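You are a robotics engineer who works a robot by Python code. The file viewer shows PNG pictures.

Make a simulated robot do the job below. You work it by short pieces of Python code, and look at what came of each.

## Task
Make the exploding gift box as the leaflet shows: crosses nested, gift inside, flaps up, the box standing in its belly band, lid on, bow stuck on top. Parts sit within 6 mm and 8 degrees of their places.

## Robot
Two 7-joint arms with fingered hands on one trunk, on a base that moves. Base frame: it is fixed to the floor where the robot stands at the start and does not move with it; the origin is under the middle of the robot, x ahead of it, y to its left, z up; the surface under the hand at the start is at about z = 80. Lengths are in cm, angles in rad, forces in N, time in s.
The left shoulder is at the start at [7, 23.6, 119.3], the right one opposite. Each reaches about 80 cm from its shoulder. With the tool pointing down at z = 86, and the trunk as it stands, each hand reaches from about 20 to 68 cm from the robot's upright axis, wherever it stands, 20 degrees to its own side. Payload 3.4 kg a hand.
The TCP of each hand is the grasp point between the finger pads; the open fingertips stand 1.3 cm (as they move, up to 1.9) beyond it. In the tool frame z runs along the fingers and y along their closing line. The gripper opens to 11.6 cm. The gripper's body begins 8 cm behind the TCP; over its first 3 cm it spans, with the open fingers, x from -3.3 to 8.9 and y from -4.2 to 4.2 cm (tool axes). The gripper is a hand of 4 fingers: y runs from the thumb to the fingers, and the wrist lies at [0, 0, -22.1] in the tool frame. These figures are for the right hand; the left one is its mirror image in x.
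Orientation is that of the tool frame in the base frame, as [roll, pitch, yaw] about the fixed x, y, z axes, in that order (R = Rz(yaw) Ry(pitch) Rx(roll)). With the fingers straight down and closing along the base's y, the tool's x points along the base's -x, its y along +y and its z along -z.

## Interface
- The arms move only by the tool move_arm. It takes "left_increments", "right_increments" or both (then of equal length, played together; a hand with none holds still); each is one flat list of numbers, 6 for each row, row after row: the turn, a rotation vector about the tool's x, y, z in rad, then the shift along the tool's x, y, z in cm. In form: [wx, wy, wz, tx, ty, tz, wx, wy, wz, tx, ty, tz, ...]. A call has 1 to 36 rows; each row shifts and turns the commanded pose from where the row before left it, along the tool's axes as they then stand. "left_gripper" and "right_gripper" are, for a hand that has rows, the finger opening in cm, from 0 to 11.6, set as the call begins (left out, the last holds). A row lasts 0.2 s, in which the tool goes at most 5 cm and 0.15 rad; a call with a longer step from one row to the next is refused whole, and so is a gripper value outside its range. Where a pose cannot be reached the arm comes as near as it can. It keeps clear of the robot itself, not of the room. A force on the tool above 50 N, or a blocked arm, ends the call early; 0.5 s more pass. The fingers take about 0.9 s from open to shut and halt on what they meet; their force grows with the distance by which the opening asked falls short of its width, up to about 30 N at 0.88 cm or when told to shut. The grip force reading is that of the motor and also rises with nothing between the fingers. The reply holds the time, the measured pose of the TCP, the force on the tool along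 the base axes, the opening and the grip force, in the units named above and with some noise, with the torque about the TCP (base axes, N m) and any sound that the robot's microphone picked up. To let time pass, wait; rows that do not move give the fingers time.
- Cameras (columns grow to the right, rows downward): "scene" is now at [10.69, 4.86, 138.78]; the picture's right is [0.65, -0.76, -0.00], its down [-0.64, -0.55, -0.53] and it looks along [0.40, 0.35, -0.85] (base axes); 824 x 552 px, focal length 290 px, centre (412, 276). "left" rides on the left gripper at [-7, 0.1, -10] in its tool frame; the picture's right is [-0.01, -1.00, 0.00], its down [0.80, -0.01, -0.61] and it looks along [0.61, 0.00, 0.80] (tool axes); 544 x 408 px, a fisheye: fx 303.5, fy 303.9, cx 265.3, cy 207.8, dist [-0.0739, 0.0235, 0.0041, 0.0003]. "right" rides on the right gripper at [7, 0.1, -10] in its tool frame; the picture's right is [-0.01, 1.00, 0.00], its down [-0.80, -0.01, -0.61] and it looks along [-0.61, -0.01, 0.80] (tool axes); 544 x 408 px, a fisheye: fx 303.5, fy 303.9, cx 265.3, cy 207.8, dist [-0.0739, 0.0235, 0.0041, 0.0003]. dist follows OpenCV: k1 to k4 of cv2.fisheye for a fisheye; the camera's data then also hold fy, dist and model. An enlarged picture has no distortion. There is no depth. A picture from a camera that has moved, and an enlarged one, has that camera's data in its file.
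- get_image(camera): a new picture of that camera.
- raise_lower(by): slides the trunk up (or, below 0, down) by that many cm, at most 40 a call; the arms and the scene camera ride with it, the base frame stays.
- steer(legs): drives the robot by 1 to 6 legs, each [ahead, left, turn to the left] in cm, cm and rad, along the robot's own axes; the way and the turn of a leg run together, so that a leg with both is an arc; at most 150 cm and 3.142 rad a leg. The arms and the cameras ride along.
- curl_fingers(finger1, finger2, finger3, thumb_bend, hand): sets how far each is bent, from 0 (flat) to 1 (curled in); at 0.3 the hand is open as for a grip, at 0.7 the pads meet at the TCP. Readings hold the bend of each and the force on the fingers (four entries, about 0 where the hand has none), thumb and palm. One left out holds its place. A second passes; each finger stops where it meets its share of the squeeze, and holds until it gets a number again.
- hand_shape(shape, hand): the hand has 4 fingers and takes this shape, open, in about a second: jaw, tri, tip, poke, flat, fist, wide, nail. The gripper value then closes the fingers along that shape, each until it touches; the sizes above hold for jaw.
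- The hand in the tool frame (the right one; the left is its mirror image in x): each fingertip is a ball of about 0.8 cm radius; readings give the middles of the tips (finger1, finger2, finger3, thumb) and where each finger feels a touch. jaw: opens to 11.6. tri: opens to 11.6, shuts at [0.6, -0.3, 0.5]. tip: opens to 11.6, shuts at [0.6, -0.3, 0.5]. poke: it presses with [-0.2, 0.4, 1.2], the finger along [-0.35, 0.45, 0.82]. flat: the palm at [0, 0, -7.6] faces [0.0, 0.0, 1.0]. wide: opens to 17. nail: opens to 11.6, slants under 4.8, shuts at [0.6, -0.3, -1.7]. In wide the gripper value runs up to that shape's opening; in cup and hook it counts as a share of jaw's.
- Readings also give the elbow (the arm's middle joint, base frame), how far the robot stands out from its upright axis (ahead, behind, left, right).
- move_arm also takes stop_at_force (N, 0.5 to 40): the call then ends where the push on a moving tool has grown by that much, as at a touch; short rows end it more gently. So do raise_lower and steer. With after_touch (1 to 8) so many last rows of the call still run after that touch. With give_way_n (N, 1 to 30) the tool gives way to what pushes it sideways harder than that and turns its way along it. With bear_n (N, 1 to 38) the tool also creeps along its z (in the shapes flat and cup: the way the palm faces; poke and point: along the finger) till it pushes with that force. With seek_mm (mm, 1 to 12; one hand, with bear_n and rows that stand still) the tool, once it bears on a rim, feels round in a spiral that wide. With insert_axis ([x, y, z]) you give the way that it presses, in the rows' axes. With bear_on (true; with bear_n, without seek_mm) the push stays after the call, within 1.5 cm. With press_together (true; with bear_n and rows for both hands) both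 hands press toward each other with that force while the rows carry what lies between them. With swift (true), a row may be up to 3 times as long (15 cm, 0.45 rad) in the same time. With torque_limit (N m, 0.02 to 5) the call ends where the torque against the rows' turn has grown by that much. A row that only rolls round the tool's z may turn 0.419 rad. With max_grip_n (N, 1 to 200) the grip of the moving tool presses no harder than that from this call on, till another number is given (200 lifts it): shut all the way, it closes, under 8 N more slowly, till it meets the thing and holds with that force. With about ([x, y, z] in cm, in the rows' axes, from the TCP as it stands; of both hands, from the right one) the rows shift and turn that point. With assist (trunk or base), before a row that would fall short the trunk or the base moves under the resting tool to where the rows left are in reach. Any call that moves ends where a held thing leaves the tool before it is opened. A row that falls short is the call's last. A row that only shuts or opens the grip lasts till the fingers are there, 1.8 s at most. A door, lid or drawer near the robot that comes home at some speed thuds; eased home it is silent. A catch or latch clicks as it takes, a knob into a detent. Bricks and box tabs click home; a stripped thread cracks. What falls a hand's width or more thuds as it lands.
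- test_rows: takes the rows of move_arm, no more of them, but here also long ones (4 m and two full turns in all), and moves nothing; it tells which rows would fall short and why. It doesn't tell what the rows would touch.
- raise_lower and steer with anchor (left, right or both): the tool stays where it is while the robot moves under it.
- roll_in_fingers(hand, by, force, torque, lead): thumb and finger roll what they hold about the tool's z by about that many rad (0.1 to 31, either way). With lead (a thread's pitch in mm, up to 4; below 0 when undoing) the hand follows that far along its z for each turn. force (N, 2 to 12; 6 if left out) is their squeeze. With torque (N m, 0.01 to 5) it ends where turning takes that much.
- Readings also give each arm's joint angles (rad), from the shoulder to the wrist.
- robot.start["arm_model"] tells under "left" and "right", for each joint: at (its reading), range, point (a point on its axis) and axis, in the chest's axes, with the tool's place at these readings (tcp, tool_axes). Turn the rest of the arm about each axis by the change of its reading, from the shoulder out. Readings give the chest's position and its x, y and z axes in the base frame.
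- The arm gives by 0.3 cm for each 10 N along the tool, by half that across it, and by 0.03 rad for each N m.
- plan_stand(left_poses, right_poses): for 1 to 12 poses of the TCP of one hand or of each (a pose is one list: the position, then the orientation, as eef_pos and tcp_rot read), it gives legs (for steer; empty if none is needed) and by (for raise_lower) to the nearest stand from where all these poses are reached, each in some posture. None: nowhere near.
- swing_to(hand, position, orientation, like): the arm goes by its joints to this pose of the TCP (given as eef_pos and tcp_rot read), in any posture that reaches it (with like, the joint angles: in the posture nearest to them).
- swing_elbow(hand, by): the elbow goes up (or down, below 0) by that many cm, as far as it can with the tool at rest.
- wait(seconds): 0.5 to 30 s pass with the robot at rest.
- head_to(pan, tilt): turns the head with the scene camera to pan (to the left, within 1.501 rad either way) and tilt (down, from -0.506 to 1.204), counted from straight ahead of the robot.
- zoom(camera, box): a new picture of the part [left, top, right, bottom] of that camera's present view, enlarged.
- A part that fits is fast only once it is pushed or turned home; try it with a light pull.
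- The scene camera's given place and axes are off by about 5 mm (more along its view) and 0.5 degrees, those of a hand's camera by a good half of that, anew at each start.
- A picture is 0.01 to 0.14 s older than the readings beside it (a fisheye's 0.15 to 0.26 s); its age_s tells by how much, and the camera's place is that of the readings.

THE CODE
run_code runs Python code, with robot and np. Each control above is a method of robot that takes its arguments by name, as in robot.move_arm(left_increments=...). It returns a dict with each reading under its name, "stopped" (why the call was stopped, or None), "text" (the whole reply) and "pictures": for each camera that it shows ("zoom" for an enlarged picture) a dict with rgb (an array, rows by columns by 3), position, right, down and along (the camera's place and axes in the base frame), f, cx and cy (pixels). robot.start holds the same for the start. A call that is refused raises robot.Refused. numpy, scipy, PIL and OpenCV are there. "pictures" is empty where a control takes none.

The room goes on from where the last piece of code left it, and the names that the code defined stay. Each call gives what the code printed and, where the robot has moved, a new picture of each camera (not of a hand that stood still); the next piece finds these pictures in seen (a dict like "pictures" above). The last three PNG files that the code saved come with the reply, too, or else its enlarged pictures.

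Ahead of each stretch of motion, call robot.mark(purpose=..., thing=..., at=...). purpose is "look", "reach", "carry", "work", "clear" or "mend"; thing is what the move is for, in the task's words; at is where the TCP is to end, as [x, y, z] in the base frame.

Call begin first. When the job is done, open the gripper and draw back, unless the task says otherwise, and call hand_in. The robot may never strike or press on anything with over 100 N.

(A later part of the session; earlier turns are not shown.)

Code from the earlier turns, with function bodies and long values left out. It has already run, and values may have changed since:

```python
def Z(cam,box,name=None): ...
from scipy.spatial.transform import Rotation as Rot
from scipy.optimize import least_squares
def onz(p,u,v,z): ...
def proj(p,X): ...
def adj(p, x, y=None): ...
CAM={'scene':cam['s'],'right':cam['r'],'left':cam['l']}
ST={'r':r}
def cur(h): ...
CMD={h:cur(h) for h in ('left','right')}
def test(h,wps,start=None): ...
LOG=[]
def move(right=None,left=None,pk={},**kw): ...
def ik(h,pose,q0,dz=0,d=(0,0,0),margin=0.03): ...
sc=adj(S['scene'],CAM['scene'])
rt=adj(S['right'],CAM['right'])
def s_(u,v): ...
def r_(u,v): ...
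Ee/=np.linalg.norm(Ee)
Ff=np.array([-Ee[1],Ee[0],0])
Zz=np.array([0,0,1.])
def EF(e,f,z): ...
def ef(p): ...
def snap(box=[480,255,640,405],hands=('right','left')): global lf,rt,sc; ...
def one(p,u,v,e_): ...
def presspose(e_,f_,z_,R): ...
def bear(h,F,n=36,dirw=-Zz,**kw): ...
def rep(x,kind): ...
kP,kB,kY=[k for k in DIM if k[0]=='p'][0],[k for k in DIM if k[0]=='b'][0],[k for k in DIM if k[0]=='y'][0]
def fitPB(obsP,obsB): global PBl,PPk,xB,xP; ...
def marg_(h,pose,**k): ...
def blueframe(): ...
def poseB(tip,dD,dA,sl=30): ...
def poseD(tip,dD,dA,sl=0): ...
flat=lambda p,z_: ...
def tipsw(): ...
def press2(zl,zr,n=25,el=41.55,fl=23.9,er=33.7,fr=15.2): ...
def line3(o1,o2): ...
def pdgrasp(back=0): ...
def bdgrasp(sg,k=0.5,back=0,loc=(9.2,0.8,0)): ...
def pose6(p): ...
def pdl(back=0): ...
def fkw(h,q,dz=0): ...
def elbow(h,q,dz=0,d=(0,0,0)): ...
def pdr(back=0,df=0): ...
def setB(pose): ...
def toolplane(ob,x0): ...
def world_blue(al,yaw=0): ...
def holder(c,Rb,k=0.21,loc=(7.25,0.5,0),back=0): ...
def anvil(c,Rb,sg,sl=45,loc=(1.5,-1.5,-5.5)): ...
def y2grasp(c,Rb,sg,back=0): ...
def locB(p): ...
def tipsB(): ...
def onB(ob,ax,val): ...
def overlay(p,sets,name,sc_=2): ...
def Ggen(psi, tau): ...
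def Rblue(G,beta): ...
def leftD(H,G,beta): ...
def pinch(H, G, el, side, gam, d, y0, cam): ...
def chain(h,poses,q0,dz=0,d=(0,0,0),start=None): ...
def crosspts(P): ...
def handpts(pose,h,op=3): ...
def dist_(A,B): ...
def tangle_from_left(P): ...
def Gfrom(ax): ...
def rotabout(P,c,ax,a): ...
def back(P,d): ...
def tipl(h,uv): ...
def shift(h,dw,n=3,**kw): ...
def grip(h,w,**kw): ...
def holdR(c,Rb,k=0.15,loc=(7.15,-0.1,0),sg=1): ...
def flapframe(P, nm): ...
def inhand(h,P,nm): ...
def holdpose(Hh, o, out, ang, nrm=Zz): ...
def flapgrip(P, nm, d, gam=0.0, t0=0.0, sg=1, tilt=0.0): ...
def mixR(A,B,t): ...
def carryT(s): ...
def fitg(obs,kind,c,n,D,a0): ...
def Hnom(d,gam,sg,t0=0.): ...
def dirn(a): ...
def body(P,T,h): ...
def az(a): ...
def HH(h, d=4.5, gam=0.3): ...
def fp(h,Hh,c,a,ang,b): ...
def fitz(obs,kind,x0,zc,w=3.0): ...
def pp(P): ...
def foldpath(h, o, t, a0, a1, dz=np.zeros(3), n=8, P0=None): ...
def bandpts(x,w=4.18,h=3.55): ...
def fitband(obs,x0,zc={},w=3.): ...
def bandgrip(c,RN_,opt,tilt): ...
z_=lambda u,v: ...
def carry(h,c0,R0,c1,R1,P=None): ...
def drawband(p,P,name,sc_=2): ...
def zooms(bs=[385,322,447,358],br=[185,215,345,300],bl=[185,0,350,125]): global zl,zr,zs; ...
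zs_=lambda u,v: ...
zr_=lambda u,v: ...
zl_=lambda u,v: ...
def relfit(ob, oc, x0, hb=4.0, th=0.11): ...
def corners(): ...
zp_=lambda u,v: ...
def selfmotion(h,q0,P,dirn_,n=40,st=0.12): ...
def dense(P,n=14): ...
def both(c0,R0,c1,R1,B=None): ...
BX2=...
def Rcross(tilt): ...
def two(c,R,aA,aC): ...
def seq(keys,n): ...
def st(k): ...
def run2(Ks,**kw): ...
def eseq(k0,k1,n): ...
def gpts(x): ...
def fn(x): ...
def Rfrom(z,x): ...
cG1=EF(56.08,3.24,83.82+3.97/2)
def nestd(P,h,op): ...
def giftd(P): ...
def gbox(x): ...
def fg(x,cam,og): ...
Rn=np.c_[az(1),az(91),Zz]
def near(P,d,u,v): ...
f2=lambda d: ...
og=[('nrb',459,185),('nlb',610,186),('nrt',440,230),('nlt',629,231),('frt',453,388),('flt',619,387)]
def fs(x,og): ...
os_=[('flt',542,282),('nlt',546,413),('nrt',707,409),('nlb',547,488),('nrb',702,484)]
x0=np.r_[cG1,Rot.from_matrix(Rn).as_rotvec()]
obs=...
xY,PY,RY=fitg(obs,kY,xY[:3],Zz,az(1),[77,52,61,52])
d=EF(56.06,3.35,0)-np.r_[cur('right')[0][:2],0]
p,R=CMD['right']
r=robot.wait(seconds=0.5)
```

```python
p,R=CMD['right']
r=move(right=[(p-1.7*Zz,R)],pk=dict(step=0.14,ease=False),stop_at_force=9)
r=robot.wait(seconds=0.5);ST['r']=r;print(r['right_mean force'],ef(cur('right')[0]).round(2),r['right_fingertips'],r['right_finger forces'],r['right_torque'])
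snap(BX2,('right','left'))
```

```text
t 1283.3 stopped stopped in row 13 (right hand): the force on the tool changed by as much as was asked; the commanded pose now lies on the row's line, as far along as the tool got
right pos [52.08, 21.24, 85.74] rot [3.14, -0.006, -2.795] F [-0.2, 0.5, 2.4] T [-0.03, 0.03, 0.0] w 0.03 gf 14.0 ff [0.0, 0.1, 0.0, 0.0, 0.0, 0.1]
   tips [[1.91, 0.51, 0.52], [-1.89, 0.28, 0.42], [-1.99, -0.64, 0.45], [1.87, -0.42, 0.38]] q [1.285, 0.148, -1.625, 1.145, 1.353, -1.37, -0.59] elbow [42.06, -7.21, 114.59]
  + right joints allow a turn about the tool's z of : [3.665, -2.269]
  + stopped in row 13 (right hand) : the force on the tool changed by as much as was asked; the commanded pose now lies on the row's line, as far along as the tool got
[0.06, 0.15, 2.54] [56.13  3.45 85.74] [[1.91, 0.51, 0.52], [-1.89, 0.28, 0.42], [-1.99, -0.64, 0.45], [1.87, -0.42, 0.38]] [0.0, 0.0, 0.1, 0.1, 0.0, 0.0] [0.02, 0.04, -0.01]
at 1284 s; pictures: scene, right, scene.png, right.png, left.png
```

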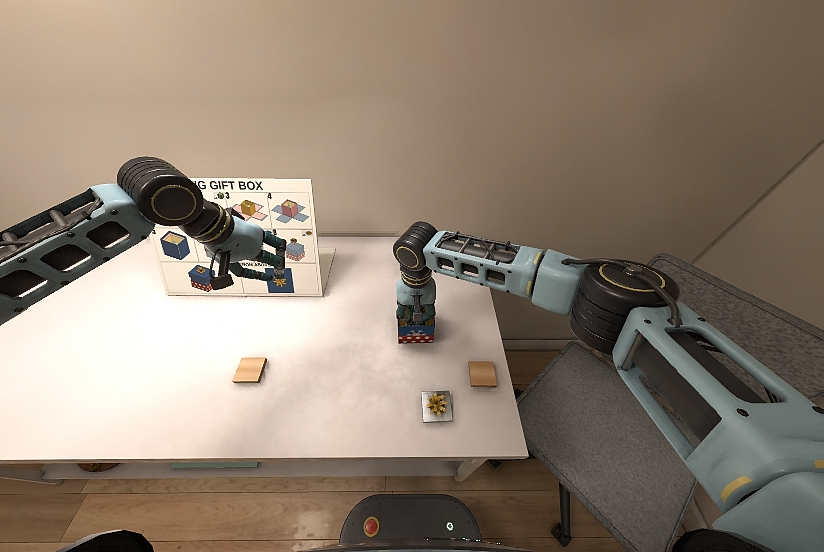

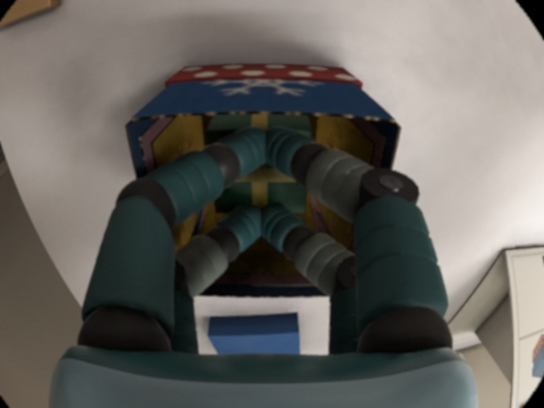

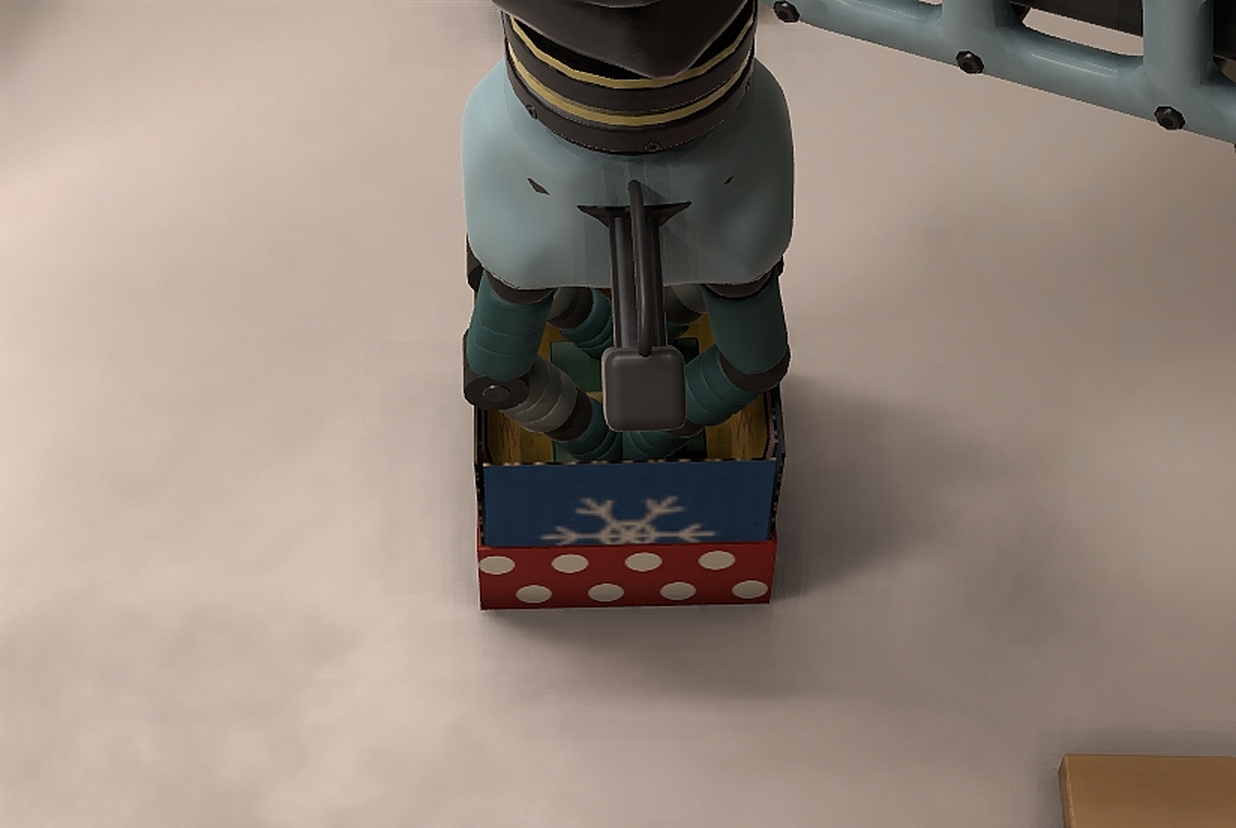

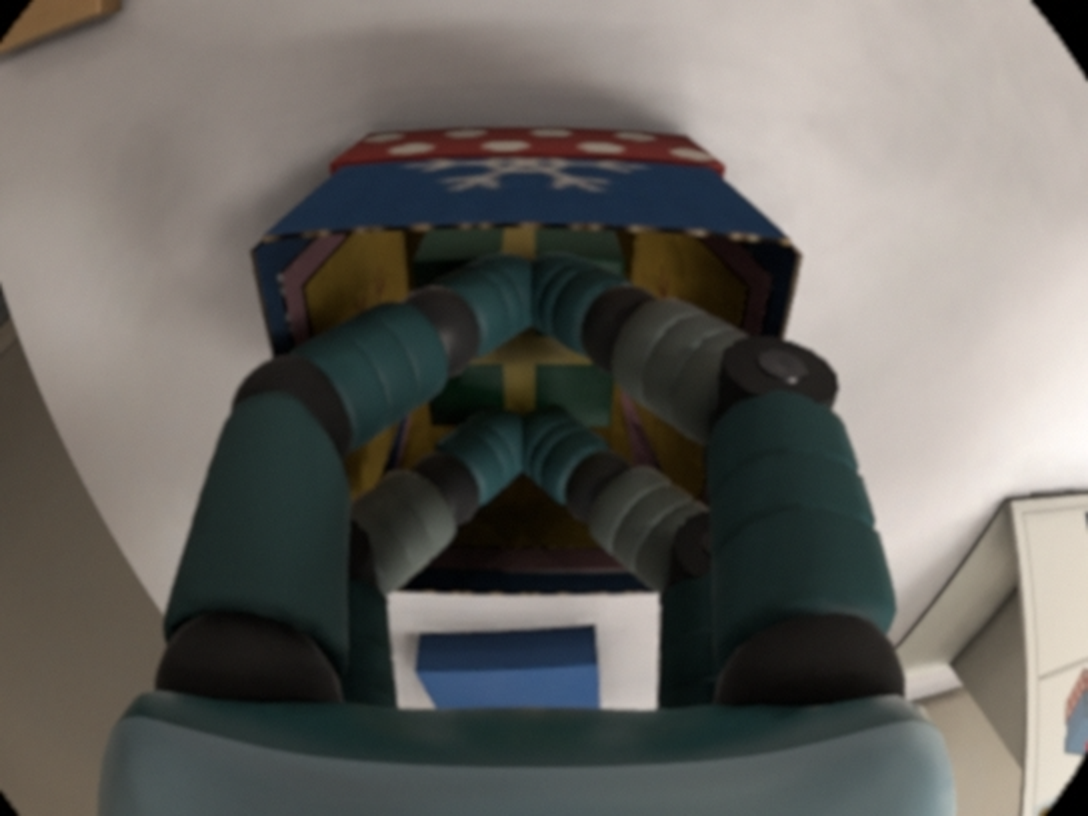

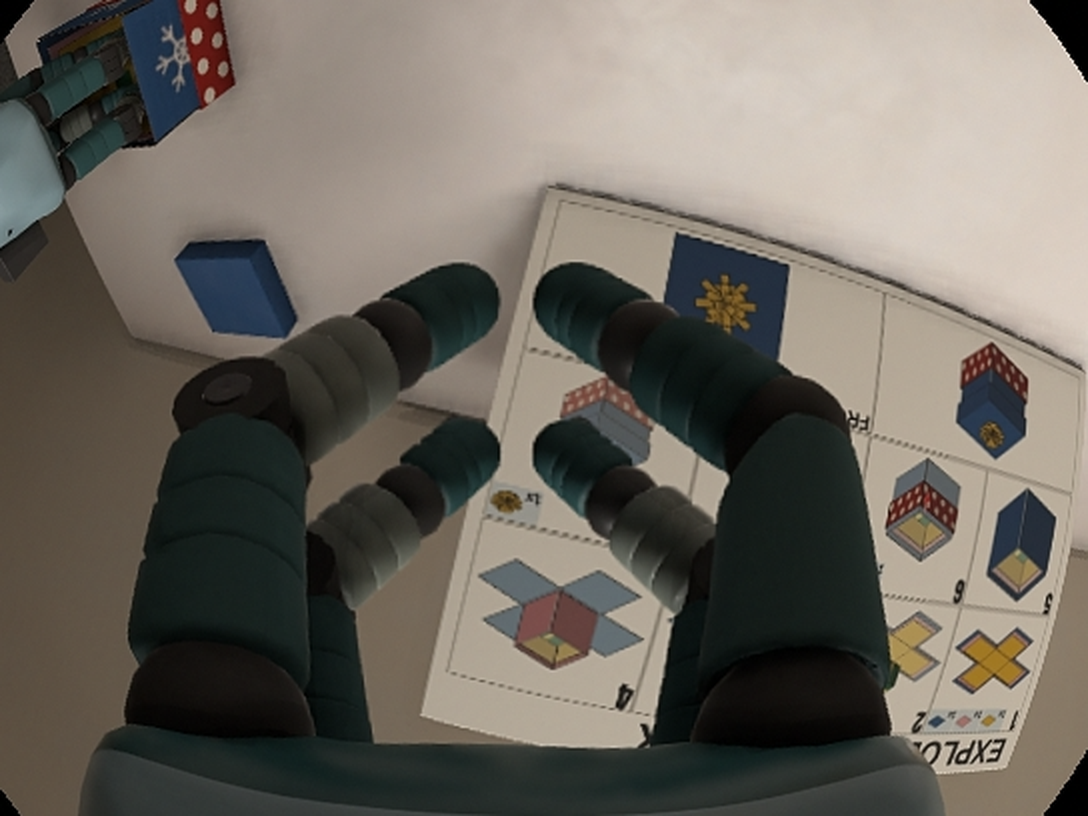

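```python
p,R=CMD['right']
Hup=(EF(58.5,3.3,97.5),R)
robot.mark(purpose='clear',thing='box',at=[float(v) for v in Hup[0]])
r=move(right=[(p+5.5*Zz,R),Hup],pk=dict(step=1.8,blend=1.5),right_gripper=0.3)
robot.wait(seconds=0.5)
snap([380,295,455,352],('right',))
zb=Z('right',[190,20,340,170],'zb.png')
```

```text
t 1286.8 stopped None
right pos [54.17, 21.58, 97.48] rot [3.14, -0.005, -2.795] F [-0.3, -0.4, -0.9] T [0.01, 0.01, 0.02] w 0.45 gf 0.1 ff [0.0, 0.0, 0.1, 0.0, 0.1, 0.0]
   tips [[1.84, 0.98, 0.49], [-1.9, 0.89, 0.45], [-1.86, -0.89, 0.38], [1.88, -0.99, 0.48]] q [1.464, 0.155, -1.506, 1.157, 1.456, -1.573, -0.616] elbow [43.08, -6.92, 120.1]
  + right joints allow a turn about the tool's z of : [3.665, -2.269]
at 1287 s; pictures: scene, right, scene.png, right.png, zb.png
```

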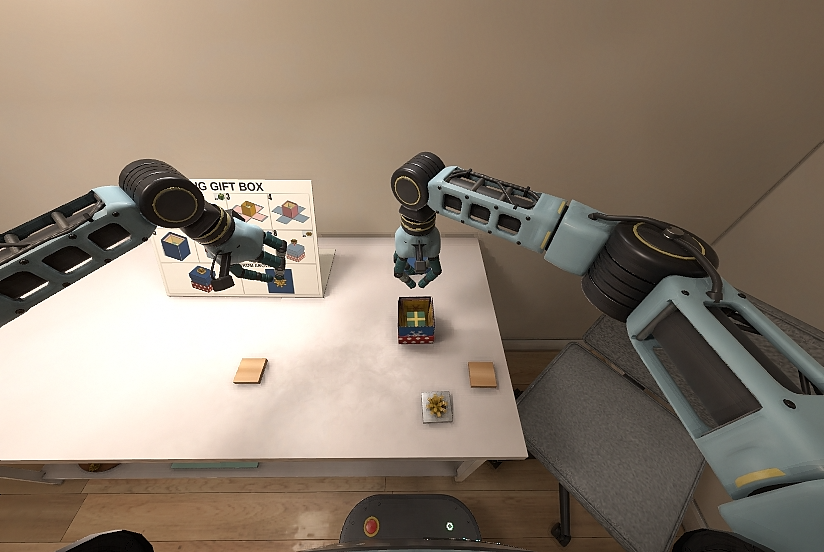

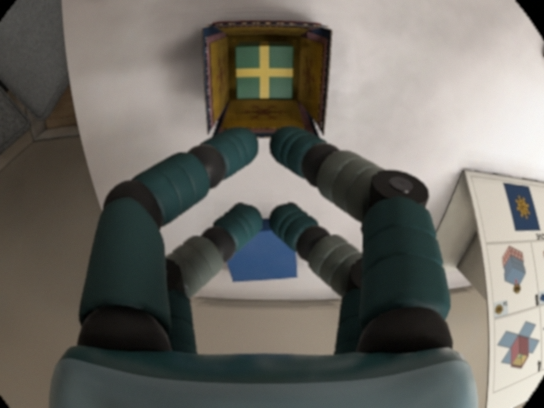

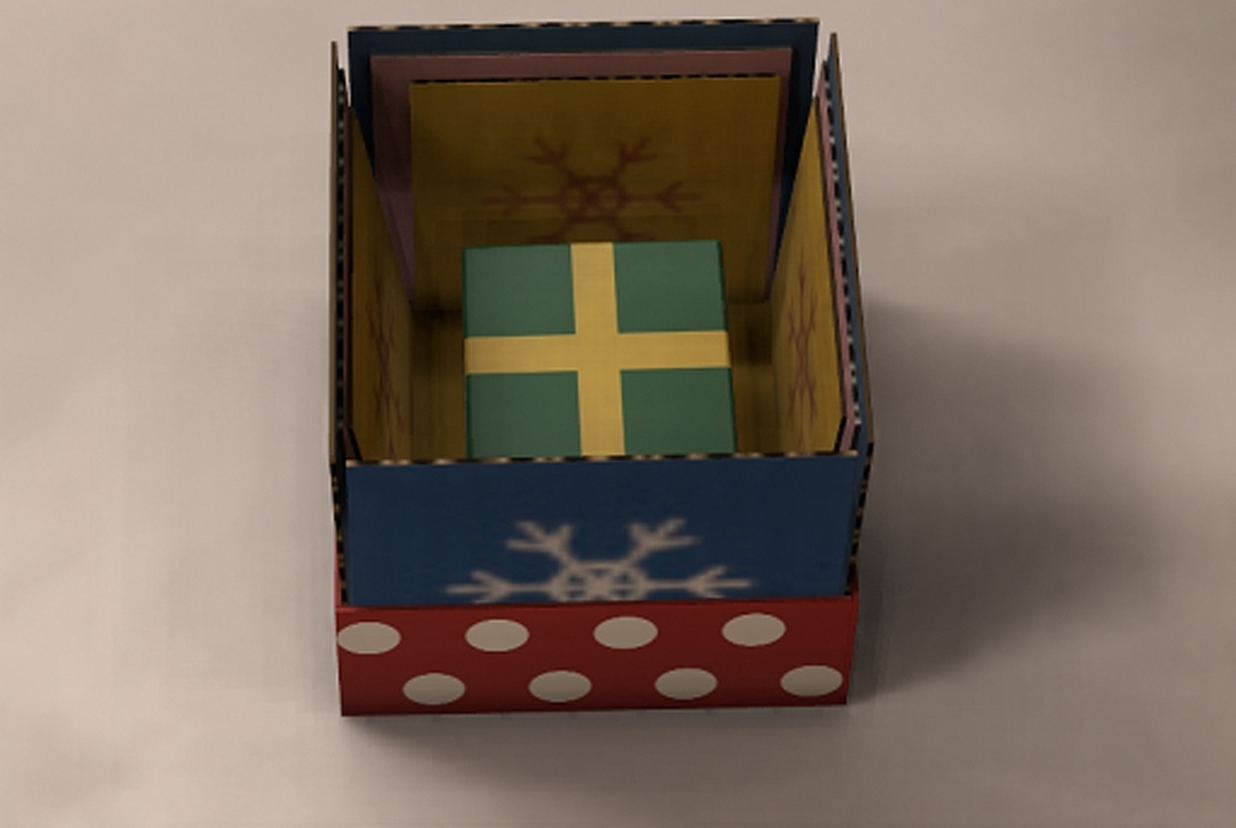

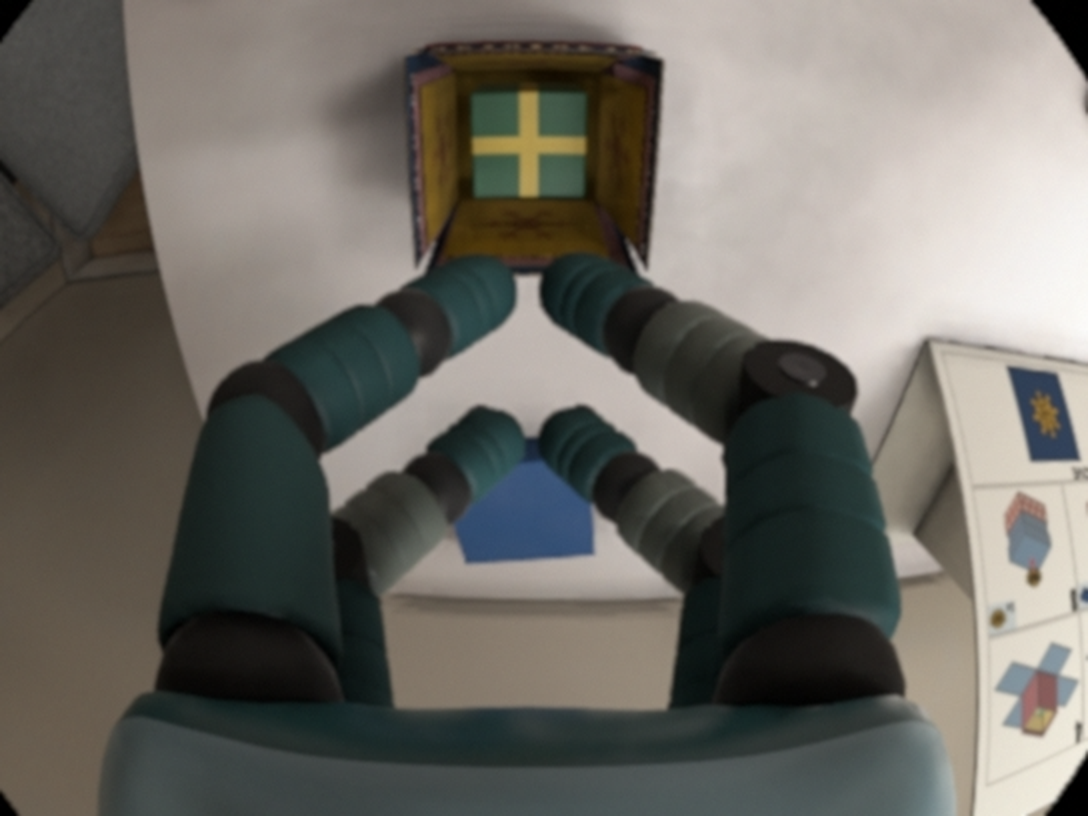

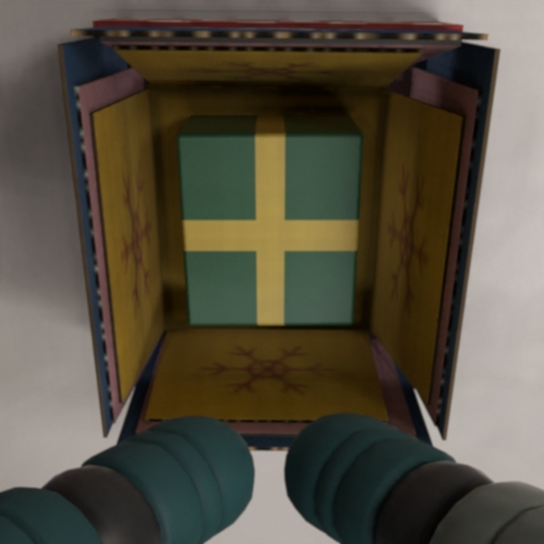

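```python
zbb=adj(zb,CAM['right']);b_=lambda u,v:(zbb,u,v)
obs={'DtA':[s_(348,27)],'DtC':[s_(819,19)],'BtA':[s_(346,462),b_(488,37)],'BtC':[s_(858,454),b_(71,34)],'AtD':[s_(334,41),b_(446,438)],'AtB':[s_(332,464),b_(498,50)],'CtD':[s_(834,34),b_(105,436)],'CtB':[s_(872,442),b_(60,45)]}
def topfit(obs,x0):
    def pts(x):
        c=EF(x[0],x[1],x[2]);d,l=az(x[3]),az(x[3]+90);w=3.873
        return {'DtA':c+x[4]*d+w*l,'DtC':c+x[4]*d-w*l,'BtA':c-x[4]*d+w*l,'BtC':c-x[4]*d-w*l,'AtD':c+x[5]*l+w*d,'AtB':c+x[5]*l-w*d,'CtD':c-x[5]*l+w*d,'CtB':c-x[5]*l-w*d}
    def f(x):
        P=pts(x);return np.concatenate([(np.array(proj(p,P[k])).ravel()-[u,v])/p['f']*np.linalg.norm(P[k]-p['position']) for k,ls in obs.items() for p,u,v in ls])
    s=least_squares(f,x0);print(s.x.round(3),np.abs(s.fun).max().round(2));return s.x
xT=topfit(obs,[56.1,3.3,87.9,0,4.1,4.1])
xT1=topfit({k:[o for o in v if o[0] is sc] for k,v in obs.items()},xT);xT2=topfit({k:[o for o in v if o[0] is zbb] for k,v in obs.items()},xT)
print([ef(onz(sc,*s_(u,v)[1:],80.08)).round(2) for u,v in ((341,716),(847,704))])
r=ST['r'];print(r['robot x, y, heading'],r['stands out'],r['chest position'])
z3=Z('scene',[300,440,560,552],'z3.png')
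```

```text
[56.07  3.23 87.94  0.35  4.09  4.12] 0.18
[55.66  3.26 88.55  0.34  4.08  4.08] 0.15
[56.06  3.22 87.91  0.33  4.05  4.12] 0.02
[array([51.89,  7.42, 80.08]), array([51.94, -1.  , 80.08])]
[2.53, 6.69, 0.306] [58.4, 26.3, 55.1, 31.5] [3.37, 7.08, 122.79]
at 1287 s; pictures: z3.png
```

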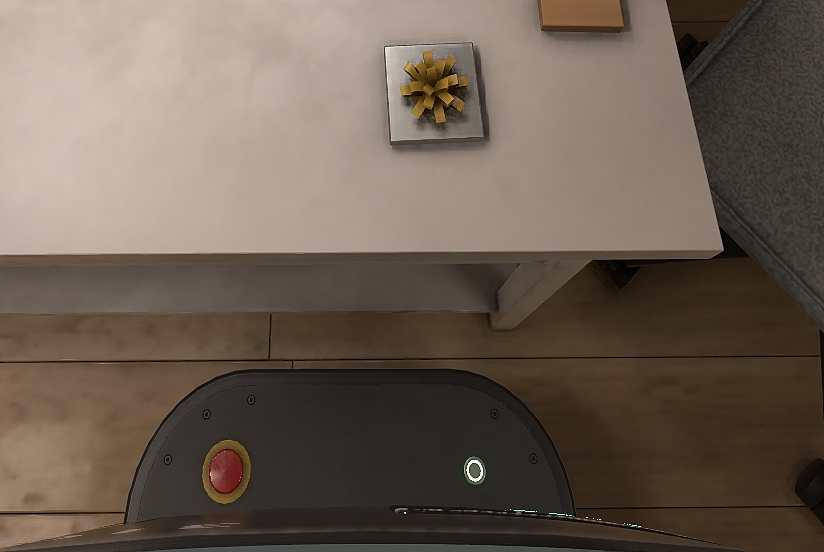

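```python
z3a=adj(z3,CAM['scene'])
print('leg foot',ef(onz(z3a,492,330,0)).round(1),ef(onz(z3a,513,330,0)).round(1))
for z in (10,15,20,25,30): print(z,'shelf edge',ef(onz(z3a,250,313,z)).round(1),'base front',ef(onz(z3a,350,370,z)).round(1),'corner',ef(onz(z3a,530,410,z)).round(1),'side',ef(onz(z3a,575,510,z)).round(1))
print('base',ef(np.r_[2.53,6.69,0]).round(1),robot.start['stands out'])
print(sorted(set((round(ef(np.r_[r['robot x, y, heading'][:2],0])[0],1),round(ef(np.r_[r['robot x, y, heading'][:2],0])[1],1),round(r['robot x, y, heading'][2],2)) for r in LOG)))
cL=EF(78.4,2.9,80.08);aL=np.degrees(0.45-np.arctan2(Ee[1],Ee[0]));print(aL)
def lidgrip(tilt,c=None,a=None):
    c=cL if c is None else c;a=aL if a is None else a
    R=Rfrom(az(a)*np.sin(tilt)-Zz*np.cos(tilt),-az(a));return c+Zz*(0.88+1.9*np.sin(tilt))-0.45*R[:,2],R
qR=ST['r']['right_joint angles']
for tilt in (0.38,0.45,0.6,0.7):
    for dz in (0,-10,-18):
        out=[]
        for d in ((0,0,0),(3,0,0),(0,0,0.2),(0,0,0.35),(2,8,0.1),(2,15,0)):
            dd=(*(d[0]*Ee+d[1]*Ff)[:2],d[2]);q,e=ik('right',lidgrip(tilt),qR,dz,dd,margin=0.15);out.append((round(e,1),round(q[3],2)))
        print(tilt,dz,out)
```

```text
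leg foot [ 32.1 -13.5   0. ] [ 32.  -16.2   0. ]
10 shelf edge [33.4 16.7 10. ] base front [27.7  4.8 10. ] corner [ 23.6 -15.6  10. ] side [ 15.  -19.2  10. ]
15 shelf edge [32.9 16.3 15. ] base front [27.3  4.8 15. ] corner [ 23.4 -14.9  15. ] side [ 15.2 -18.3  15. ]
20 shelf edge [32.3 15.9 20. ] base front [27.   4.8 20. ] corner [ 23.2 -14.1  20. ] side [ 15.3 -17.4  20. ]
25 shelf edge [31.8 15.4 25. ] base front [26.6  4.9 25. ] corner [ 23.  -13.3  25. ] side [ 15.4 -16.5  25. ]
30 shelf edge [31.2 15.  30. ] base front [26.3  4.9 30. ] corner [ 22.8 -12.5  30. ] side [ 15.6 -15.6  30. ]
base [4.5 5.5 0. ] [51.8, 26.3, 55.3, 29.6]
[(np.float64(-32.2), np.float64(21.2), 0.31), (np.float64(-4.8), np.float64(11.1), 0.31), (np.float64(-0.6), np.float64(13.6), 0.31), (np.float64(3.4), np.float64(8.0), 0.31), (np.float64(4.5), np.float64(5.5), 0.31), (np.float64(4.8), np.float64(5.1), 0.3), (np.float64(4.9), np.float64(5.1), 0.3)]
7.1125173694300425
0.38 0 [(np.float64(6.2), np.float64(0.2)), (np.float64(3.8), np.float64(0.2)), (np.float64(6.3), np.float64(0.2)), (np.float64(6.3), np.float64(0.2)), (np.float64(2.8), np.float64(0.2)), (np.float64(1.9), np.float64(0.2))]
0.38 -10 [(np.float64(4.0), np.float64(0.2)), (np.float64(1.6), np.float64(0.22)), (np.float64(4.0), np.float64(0.2)), (np.float64(4.0), np.float64(0.2)), (np.float64(0.6), np.float64(0.2)), (np.float64(0.0), np.float64(0.43))]
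0.38 -18 [(np.float64(3.2), np.float64(0.2)), (np.float64(0.9), np.float64(0.23)), (np.float64(3.2), np.float64(0.2)), (np.float64(3.2), np.float64(0.2)), (np.float64(0.0), np.float64(0.36)), (np.float64(0.0), np.float64(0.62))]
0.45 0 [(np.float64(5.2), np.float64(0.2)), (np.float64(2.9), np.float64(0.2)), (np.float64(5.3), np.float64(0.2)), (np.float64(5.3), np.float64(0.2)), (np.float64(1.8), np.float64(0.2)), (np.float64(0.9), np.float64(0.2))]
0.45 -10 [(np.float64(2.9), np.float64(0.2)), (np.float64(0.5), np.float64(0.23)), (np.float64(2.9), np.float64(0.2)), (np.float64(3.0), np.float64(0.2)), (np.float64(0.0), np.float64(0.5)), (np.float64(0.0), np.float64(0.69))]
0.45 -18 [(np.float64(2.1), np.float64(0.21)), (np.float64(0.0), np.float64(0.41)), (np.float64(2.1), np.float64(0.21)), (np.float64(2.1), np.float64(0.21)), (np.float64(0.0), np.float64(0.67)), (np.float64(0.0), np.float64(0.81))]
0.6 0 [(np.float64(3.4), np.float64(0.2)), (np.float64(1.0), np.float64(0.21)), (np.float64(3.5), np.float64(0.2)), (np.float64(3.5), np.float64(0.2)), (np.float64(0.0), np.float64(0.35)), (np.float64(0.0), np.float64(0.61))]
0.6 -10 [(np.float64(0.7), np.float64(0.21)), (np.float64(0.0), np.float64(0.71)), (np.float64(0.8), np.float64(0.21)), (np.float64(0.8), np.float64(0.21)), (np.float64(0.0), np.float64(0.87)), (np.float64(0.0), np.float64(0.97))]
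0.6 -18 [(np.float64(0.0), np.float64(0.39)), (np.float64(0.0), np.float64(0.85)), (np.float64(0.0), np.float64(0.39)), (np.float64(0.0), np.float64(0.38)), (np.float64(0.0), np.float64(0.99)), (np.float64(0.0), np.float64(1.08))]
0.7 0 [(np.float64(2.4), np.float64(0.2)), (np.float64(0.0), np.float64(0.3)), (np.float64(2.4), np.float64(0.2)), (np.float64(2.5), np.float64(0.2)), (np.float64(0.0), np.float64(0.63)), (np.float64(0.0), np.float64(0.77))]
0.7 -10 [(np.float64(0.0), np.float64(0.49)), (np.float64(0.0), np.float64(0.88)), (np.float64(0.0), np.float64(0.48)), (np.float64(0.0), np.float64(0.47)), (np.float64(0.0), np.float64(1.01)), (np.float64(0.0), np.float64(1.1))]
0.7 -18 [(np.float64(0.0), np.float64(0.72)), (np.float64(0.0), np.float64(1.01)), (np.float64(0.0), np.float64(0.71)), (np.float64(0.0), np.float64(0.71)), (np.float64(0.0), np.float64(1.13)), (np.float64(0.0), np.float64(1.21))]
at 1287 s; pictures: none, as the robot has not moved
```

```python
def lidgrip(tilt,c=None,a=None,off=-1.9):
    c=cL if c is None else c;a=aL if a is None else a
    R=Rfrom(az(a)*np.sin(tilt)-Zz*np.cos(tilt),-az(a));return c+off*az(a)+Zz*(0.88+1.9*np.sin(tilt))-0.45*R[:,2],R
for tilt in (0.33,0.38):
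    for dz in (-8,-12,-16):
        out=[]
        for d in ((0,8),(0,12),(0,16),(1,12),(1,16)):
            dd=d[0]*Ee+d[1]*Ff;q,e=ik('right',lidgrip(tilt),qR,dz,dd,margin=0.15);out.append((round(float(e),1),round(float(q[3]),2)))
        print(tilt,dz,out)
print(min((r['chest position'][2],r['clock']) for r in LOG if ef(np.r_[r['robot x, y, heading'][:2],0])[0]>2))
G=lidgrip(0.36)
from scipy.spatial.transform import Rotation
print(robot.plan_stand(right_poses=[list(map(float,np.r_[G[0],Rot.from_matrix(G[1]).as_euler('xyz')]))])['text'])
```

```text
0.33 -8 [(1.7, 0.2), (1.2, 0.2), (0.8, 0.2), (0.4, 0.2), (0.0, 0.24)]
0.33 -12 [(1.2, 0.2), (0.6, 0.2), (0.3, 0.2), (0.0, 0.39), (0.0, 0.51)]
0.33 -16 [(0.8, 0.2), (0.3, 0.2), (0.0, 0.32), (0.0, 0.5), (0.0, 0.59)]
0.38 -8 [(0.9, 0.2), (0.3, 0.2), (0.0, 0.23), (0.0, 0.48), (0.0, 0.57)]
0.38 -12 [(0.3, 0.2), (0.0, 0.4), (0.0, 0.51), (0.0, 0.62), (0.0, 0.68)]
0.38 -16 [(0.0, 0.26), (0.0, 0.51), (0.0, 0.6), (0.0, 0.69), (0.0, 0.74)]
(107.18, 73.2)
legs: [[0.0, 7.5, 0.0], [0.0, 0.0, 0.524]]
by: -20.0
at 1287 s; pictures: scene
```

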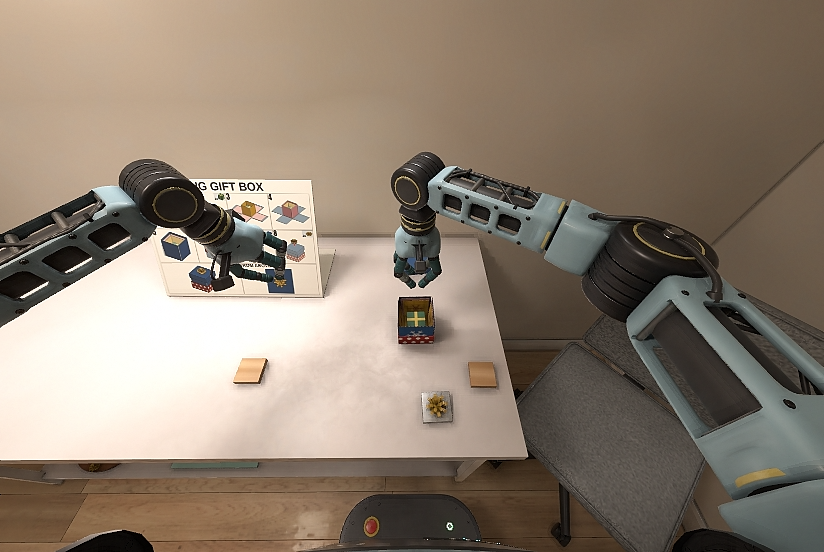

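```python
robot.mark(purpose='reach',thing='lid',at=[float(v) for v in lidgrip(0.37)[0]])
r=robot.steer(legs=[[0.5,13,0]]);ST['r']=r;print(r['stopped'],r['robot x, y, heading'],r['clock'])
r=robot.raise_lower(by=-15,anchor='right');ST['r']=r;print(r['stopped'],r['chest position'],r['clock'])
for h in ('right','left'): CMD[h]=cur(h);print(h,pp(CMD[h]),r[h+'_joint angles'],r[h+'_force'])
print(ef(np.r_[r['robot x, y, heading'][:2],0]))
```

```text
None [-0.93, 19.2, 0.302] 1289.1
None [-0.15, 19.47, 108.03] 1292.2
right p [59.17 16.14 97.48] z [-0.01  0.   -1.  ] y [-0.02  1.    0.  ] x [-1.   -0.02  0.  ] [1.7, 0.103, -1.365, 1.058, 1.578, -1.824, -0.646] [-0.1, -0.4, 0.6]
left p [57.82 43.85 87.14] z [ 0.3  -0.19 -0.94] y [ 0.05 -0.98  0.22] x [0.95 0.11 0.28] [1.241, 1.187, -1.19, 1.906, 1.429, -1.321, -0.775] [0.6, 0.5, -0.1]
[ 5.27 18.5   0.  ]
at 1292 s; pictures: scene, right, left
```

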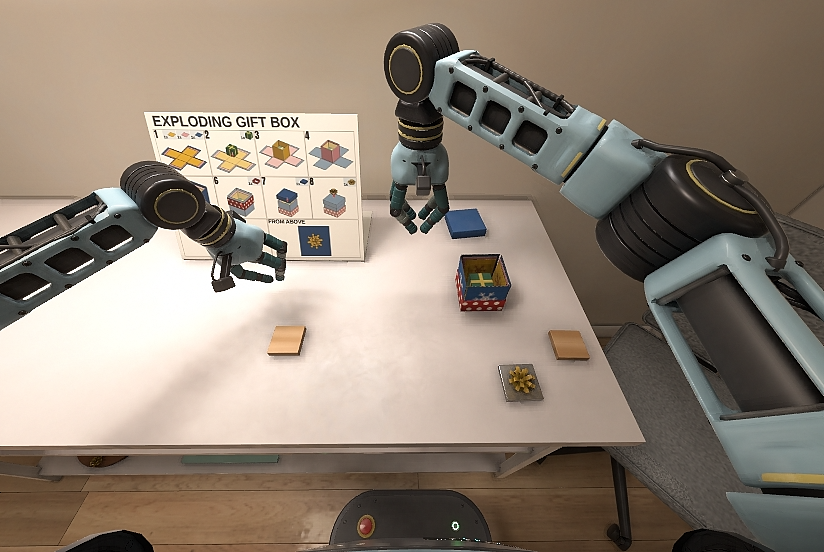

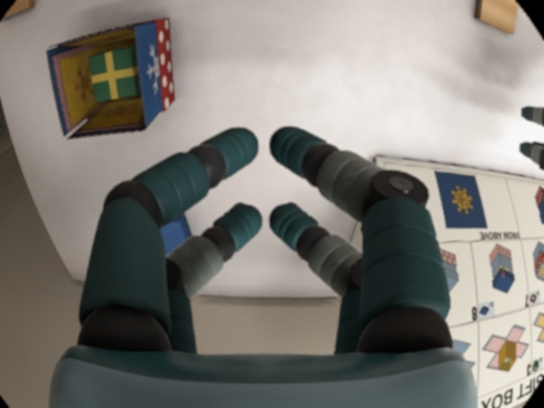

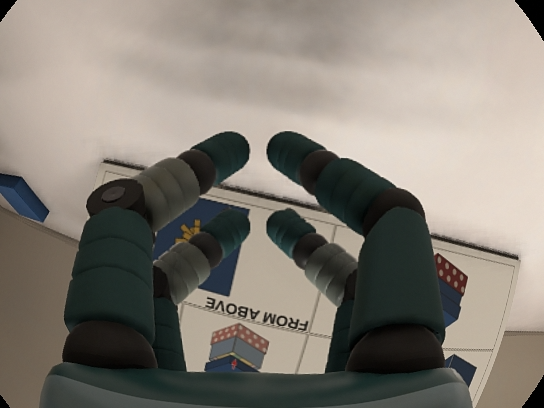

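```python
zl1=Z('scene',[430,197,505,247],'zl1.png')
zl2=Z('scene',[435,245,540,315],'zl2.png')
zl3=Z('scene',[205,175,365,265],'zl3.png')
```

```text
at 1292 s; pictures: zl1.png, zl2.png, zl3.png
```

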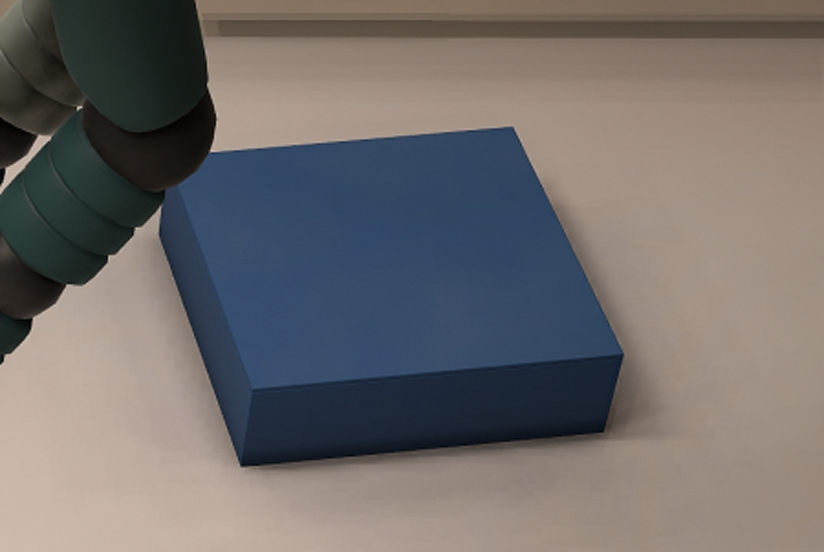

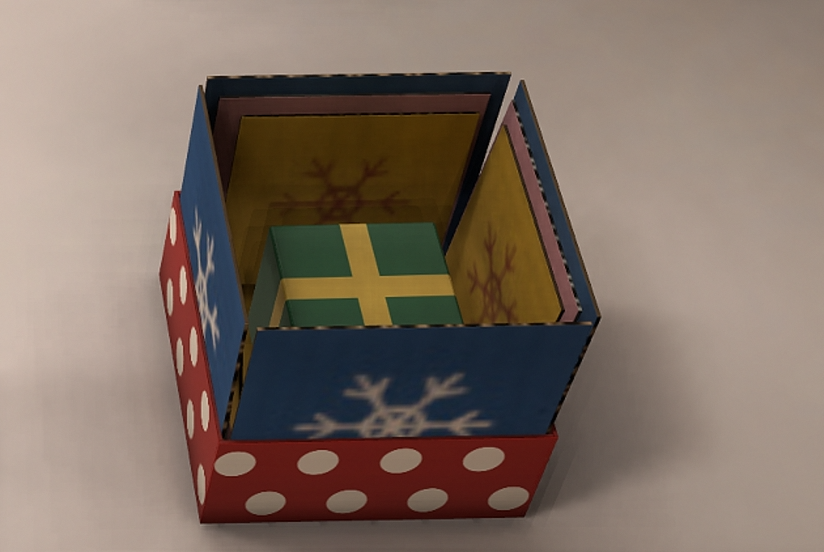

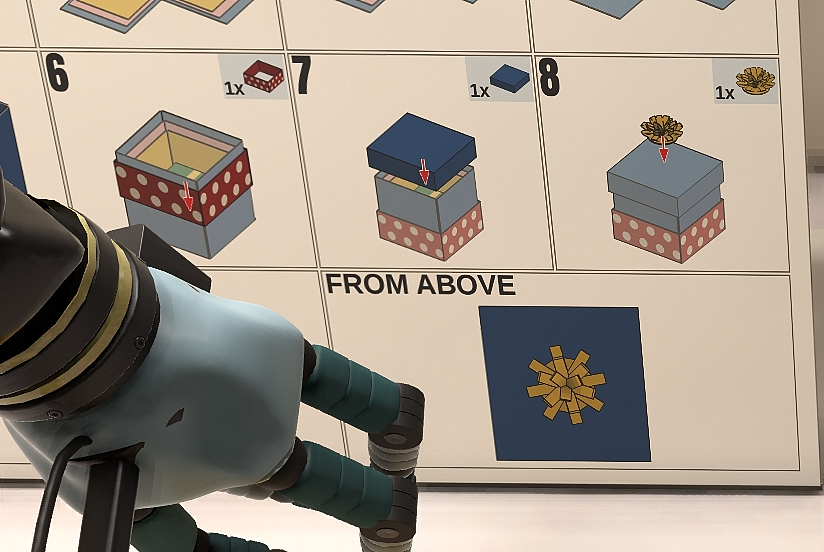

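```python
a1=adj(zl1,CAM['scene']);a2=adj(zl2,CAM['scene'])
def lidpts(c,R,w=8.59,h=2.28):
    # c: middle of the lid's lower rim
    return {a+b+k:c+R@np.array([sa*w/2,sb*w/2,sk*h]) for a,sa in (('f',1),('n',-1)) for b,sb in (('l',1),('r',-1)) for k,sk in (('t',1),('b',0))}
def res(P,ob): return np.concatenate([(np.array(proj(p,P[k])).ravel()-[u,v])/p['f']*np.linalg.norm(P[k]-p['position']) for p,k,u,v in ob])
ob=[(a1,'nlt',252,389),(a1,'nrt',624,353),(a1,'frt',513,126),(a1,'nlb',241,467),(a1,'nrb',605,432),(a1,'flb',159,235)]
Rz_=lambda a:np.c_[az(a),az(a+90),Zz]
s=least_squares(lambda x:res(lidpts(EF(x[0],x[1],80.08),Rz_(x[2]),x[3],x[4]),ob),[78.4,2.9,7,8.59,2.28]);print(s.x.round(2),s.fun.round(2));xLd=s.x
o2=lambda u,v:[(a2,u,v)]
xT3=topfit({'DtA':o2(206,75),'DtC':o2(512,73),'BtA':o2(256,329),'BtC':o2(592,324),'AtD':o2(200,86),'AtB':o2(246,322),'CtD':o2(522,80),'CtB':o2(599,318)},xT)
print([ef(onz(a2,u,v,80.08)).round(2) for u,v in ((200,523),(525,516),(159,272))])
cL=EF(xLd[0],xLd[1],80.08);aL=xLd[2]
G=lidgrip(0.36,off=-1.9);G0=(G[0]+Zz*4.5-az(aL)*1.2,G[1]);Mm=(EF(68,7,95),mixR(CMD['right'][1],G[1],0.6))
print(pp(G))
for c in chain('right',[Mm,G0,G],ST['r']['right_joint angles'],start=CMD['right']):print(c)
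test('right',[Mm,G0,G])
```

```text
[78.39  2.91  7.14  8.61  2.34] [ 0.02 -0.02  0.01  0.01  0.    0.01  0.    0.   -0.02  0.01 -0.02 -0.01]
[55.72  3.39 88.37  0.1   4.1   4.08] 0.06
[array([51.92,  7.4 , 80.08]), array([51.98, -1.04, 80.08]), array([60.39,  7.42, 80.08])]
p [76.35  2.66 82.05] z [ 0.35  0.04 -0.94] y [-0.12  0.99  0.  ] x [-0.93 -0.12 -0.35]
(0.46, 0.0, [1.71, 0.29, -1.51, 1.02, 1.51, -1.55, -0.94])
(0.66, 0.0, [1.55, 0.26, -1.55, 0.77, 1.41, -1.23, -1.18])
(0.52, 0.0, [1.47, 0.14, -1.56, 0.56, 1.42, -1.14, -1.28])
every row is in reach
right fingertips at the last pose, as now bent (base frame): [[69.6, 27.2, 80.9], [72.8, 28.6, 82.4], [73.6, 27.0, 82.4], [70.4, 25.4, 81.0]]
at 1292 s; pictures: scene
```

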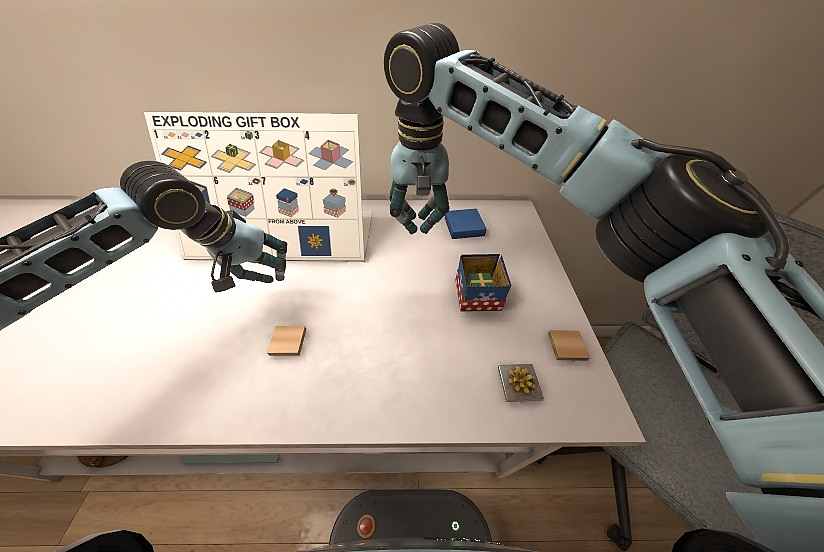

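```python
robot.mark(purpose='reach',thing='lid',at=[float(v) for v in G[0]])
r=move(right=[Mm,G0],pk=dict(step=2.6,blend=3),right_gripper=10.4)
robot.wait(seconds=0.5)
snap([420,170,560,320],('right',))
```

```text
t 1295.8 stopped None
right pos [70.44, 26.44, 86.57] rot [-3.137, 0.36, -2.688] F [-0.2, 0.3, 0.5] T [0.02, 0.01, 0.0] w 10.37 gf 0.0 ff [0.0, 0.0, 0.0, 0.0, 0.0, 0.0]
   tips [[1.89, 6.03, 0.52], [-1.87, 5.96, 0.53], [-1.88, -5.98, 0.49], [1.83, -6.05, 0.34]] q [1.494, 0.262, -1.408, 0.796, 1.278, -1.285, -1.178] elbow [40.57, 2.82, 106.31]
  + right joints allow a turn about the tool's z of : [4.189, -1.745]
at 1296 s; pictures: scene, right, scene.png, right.png
```

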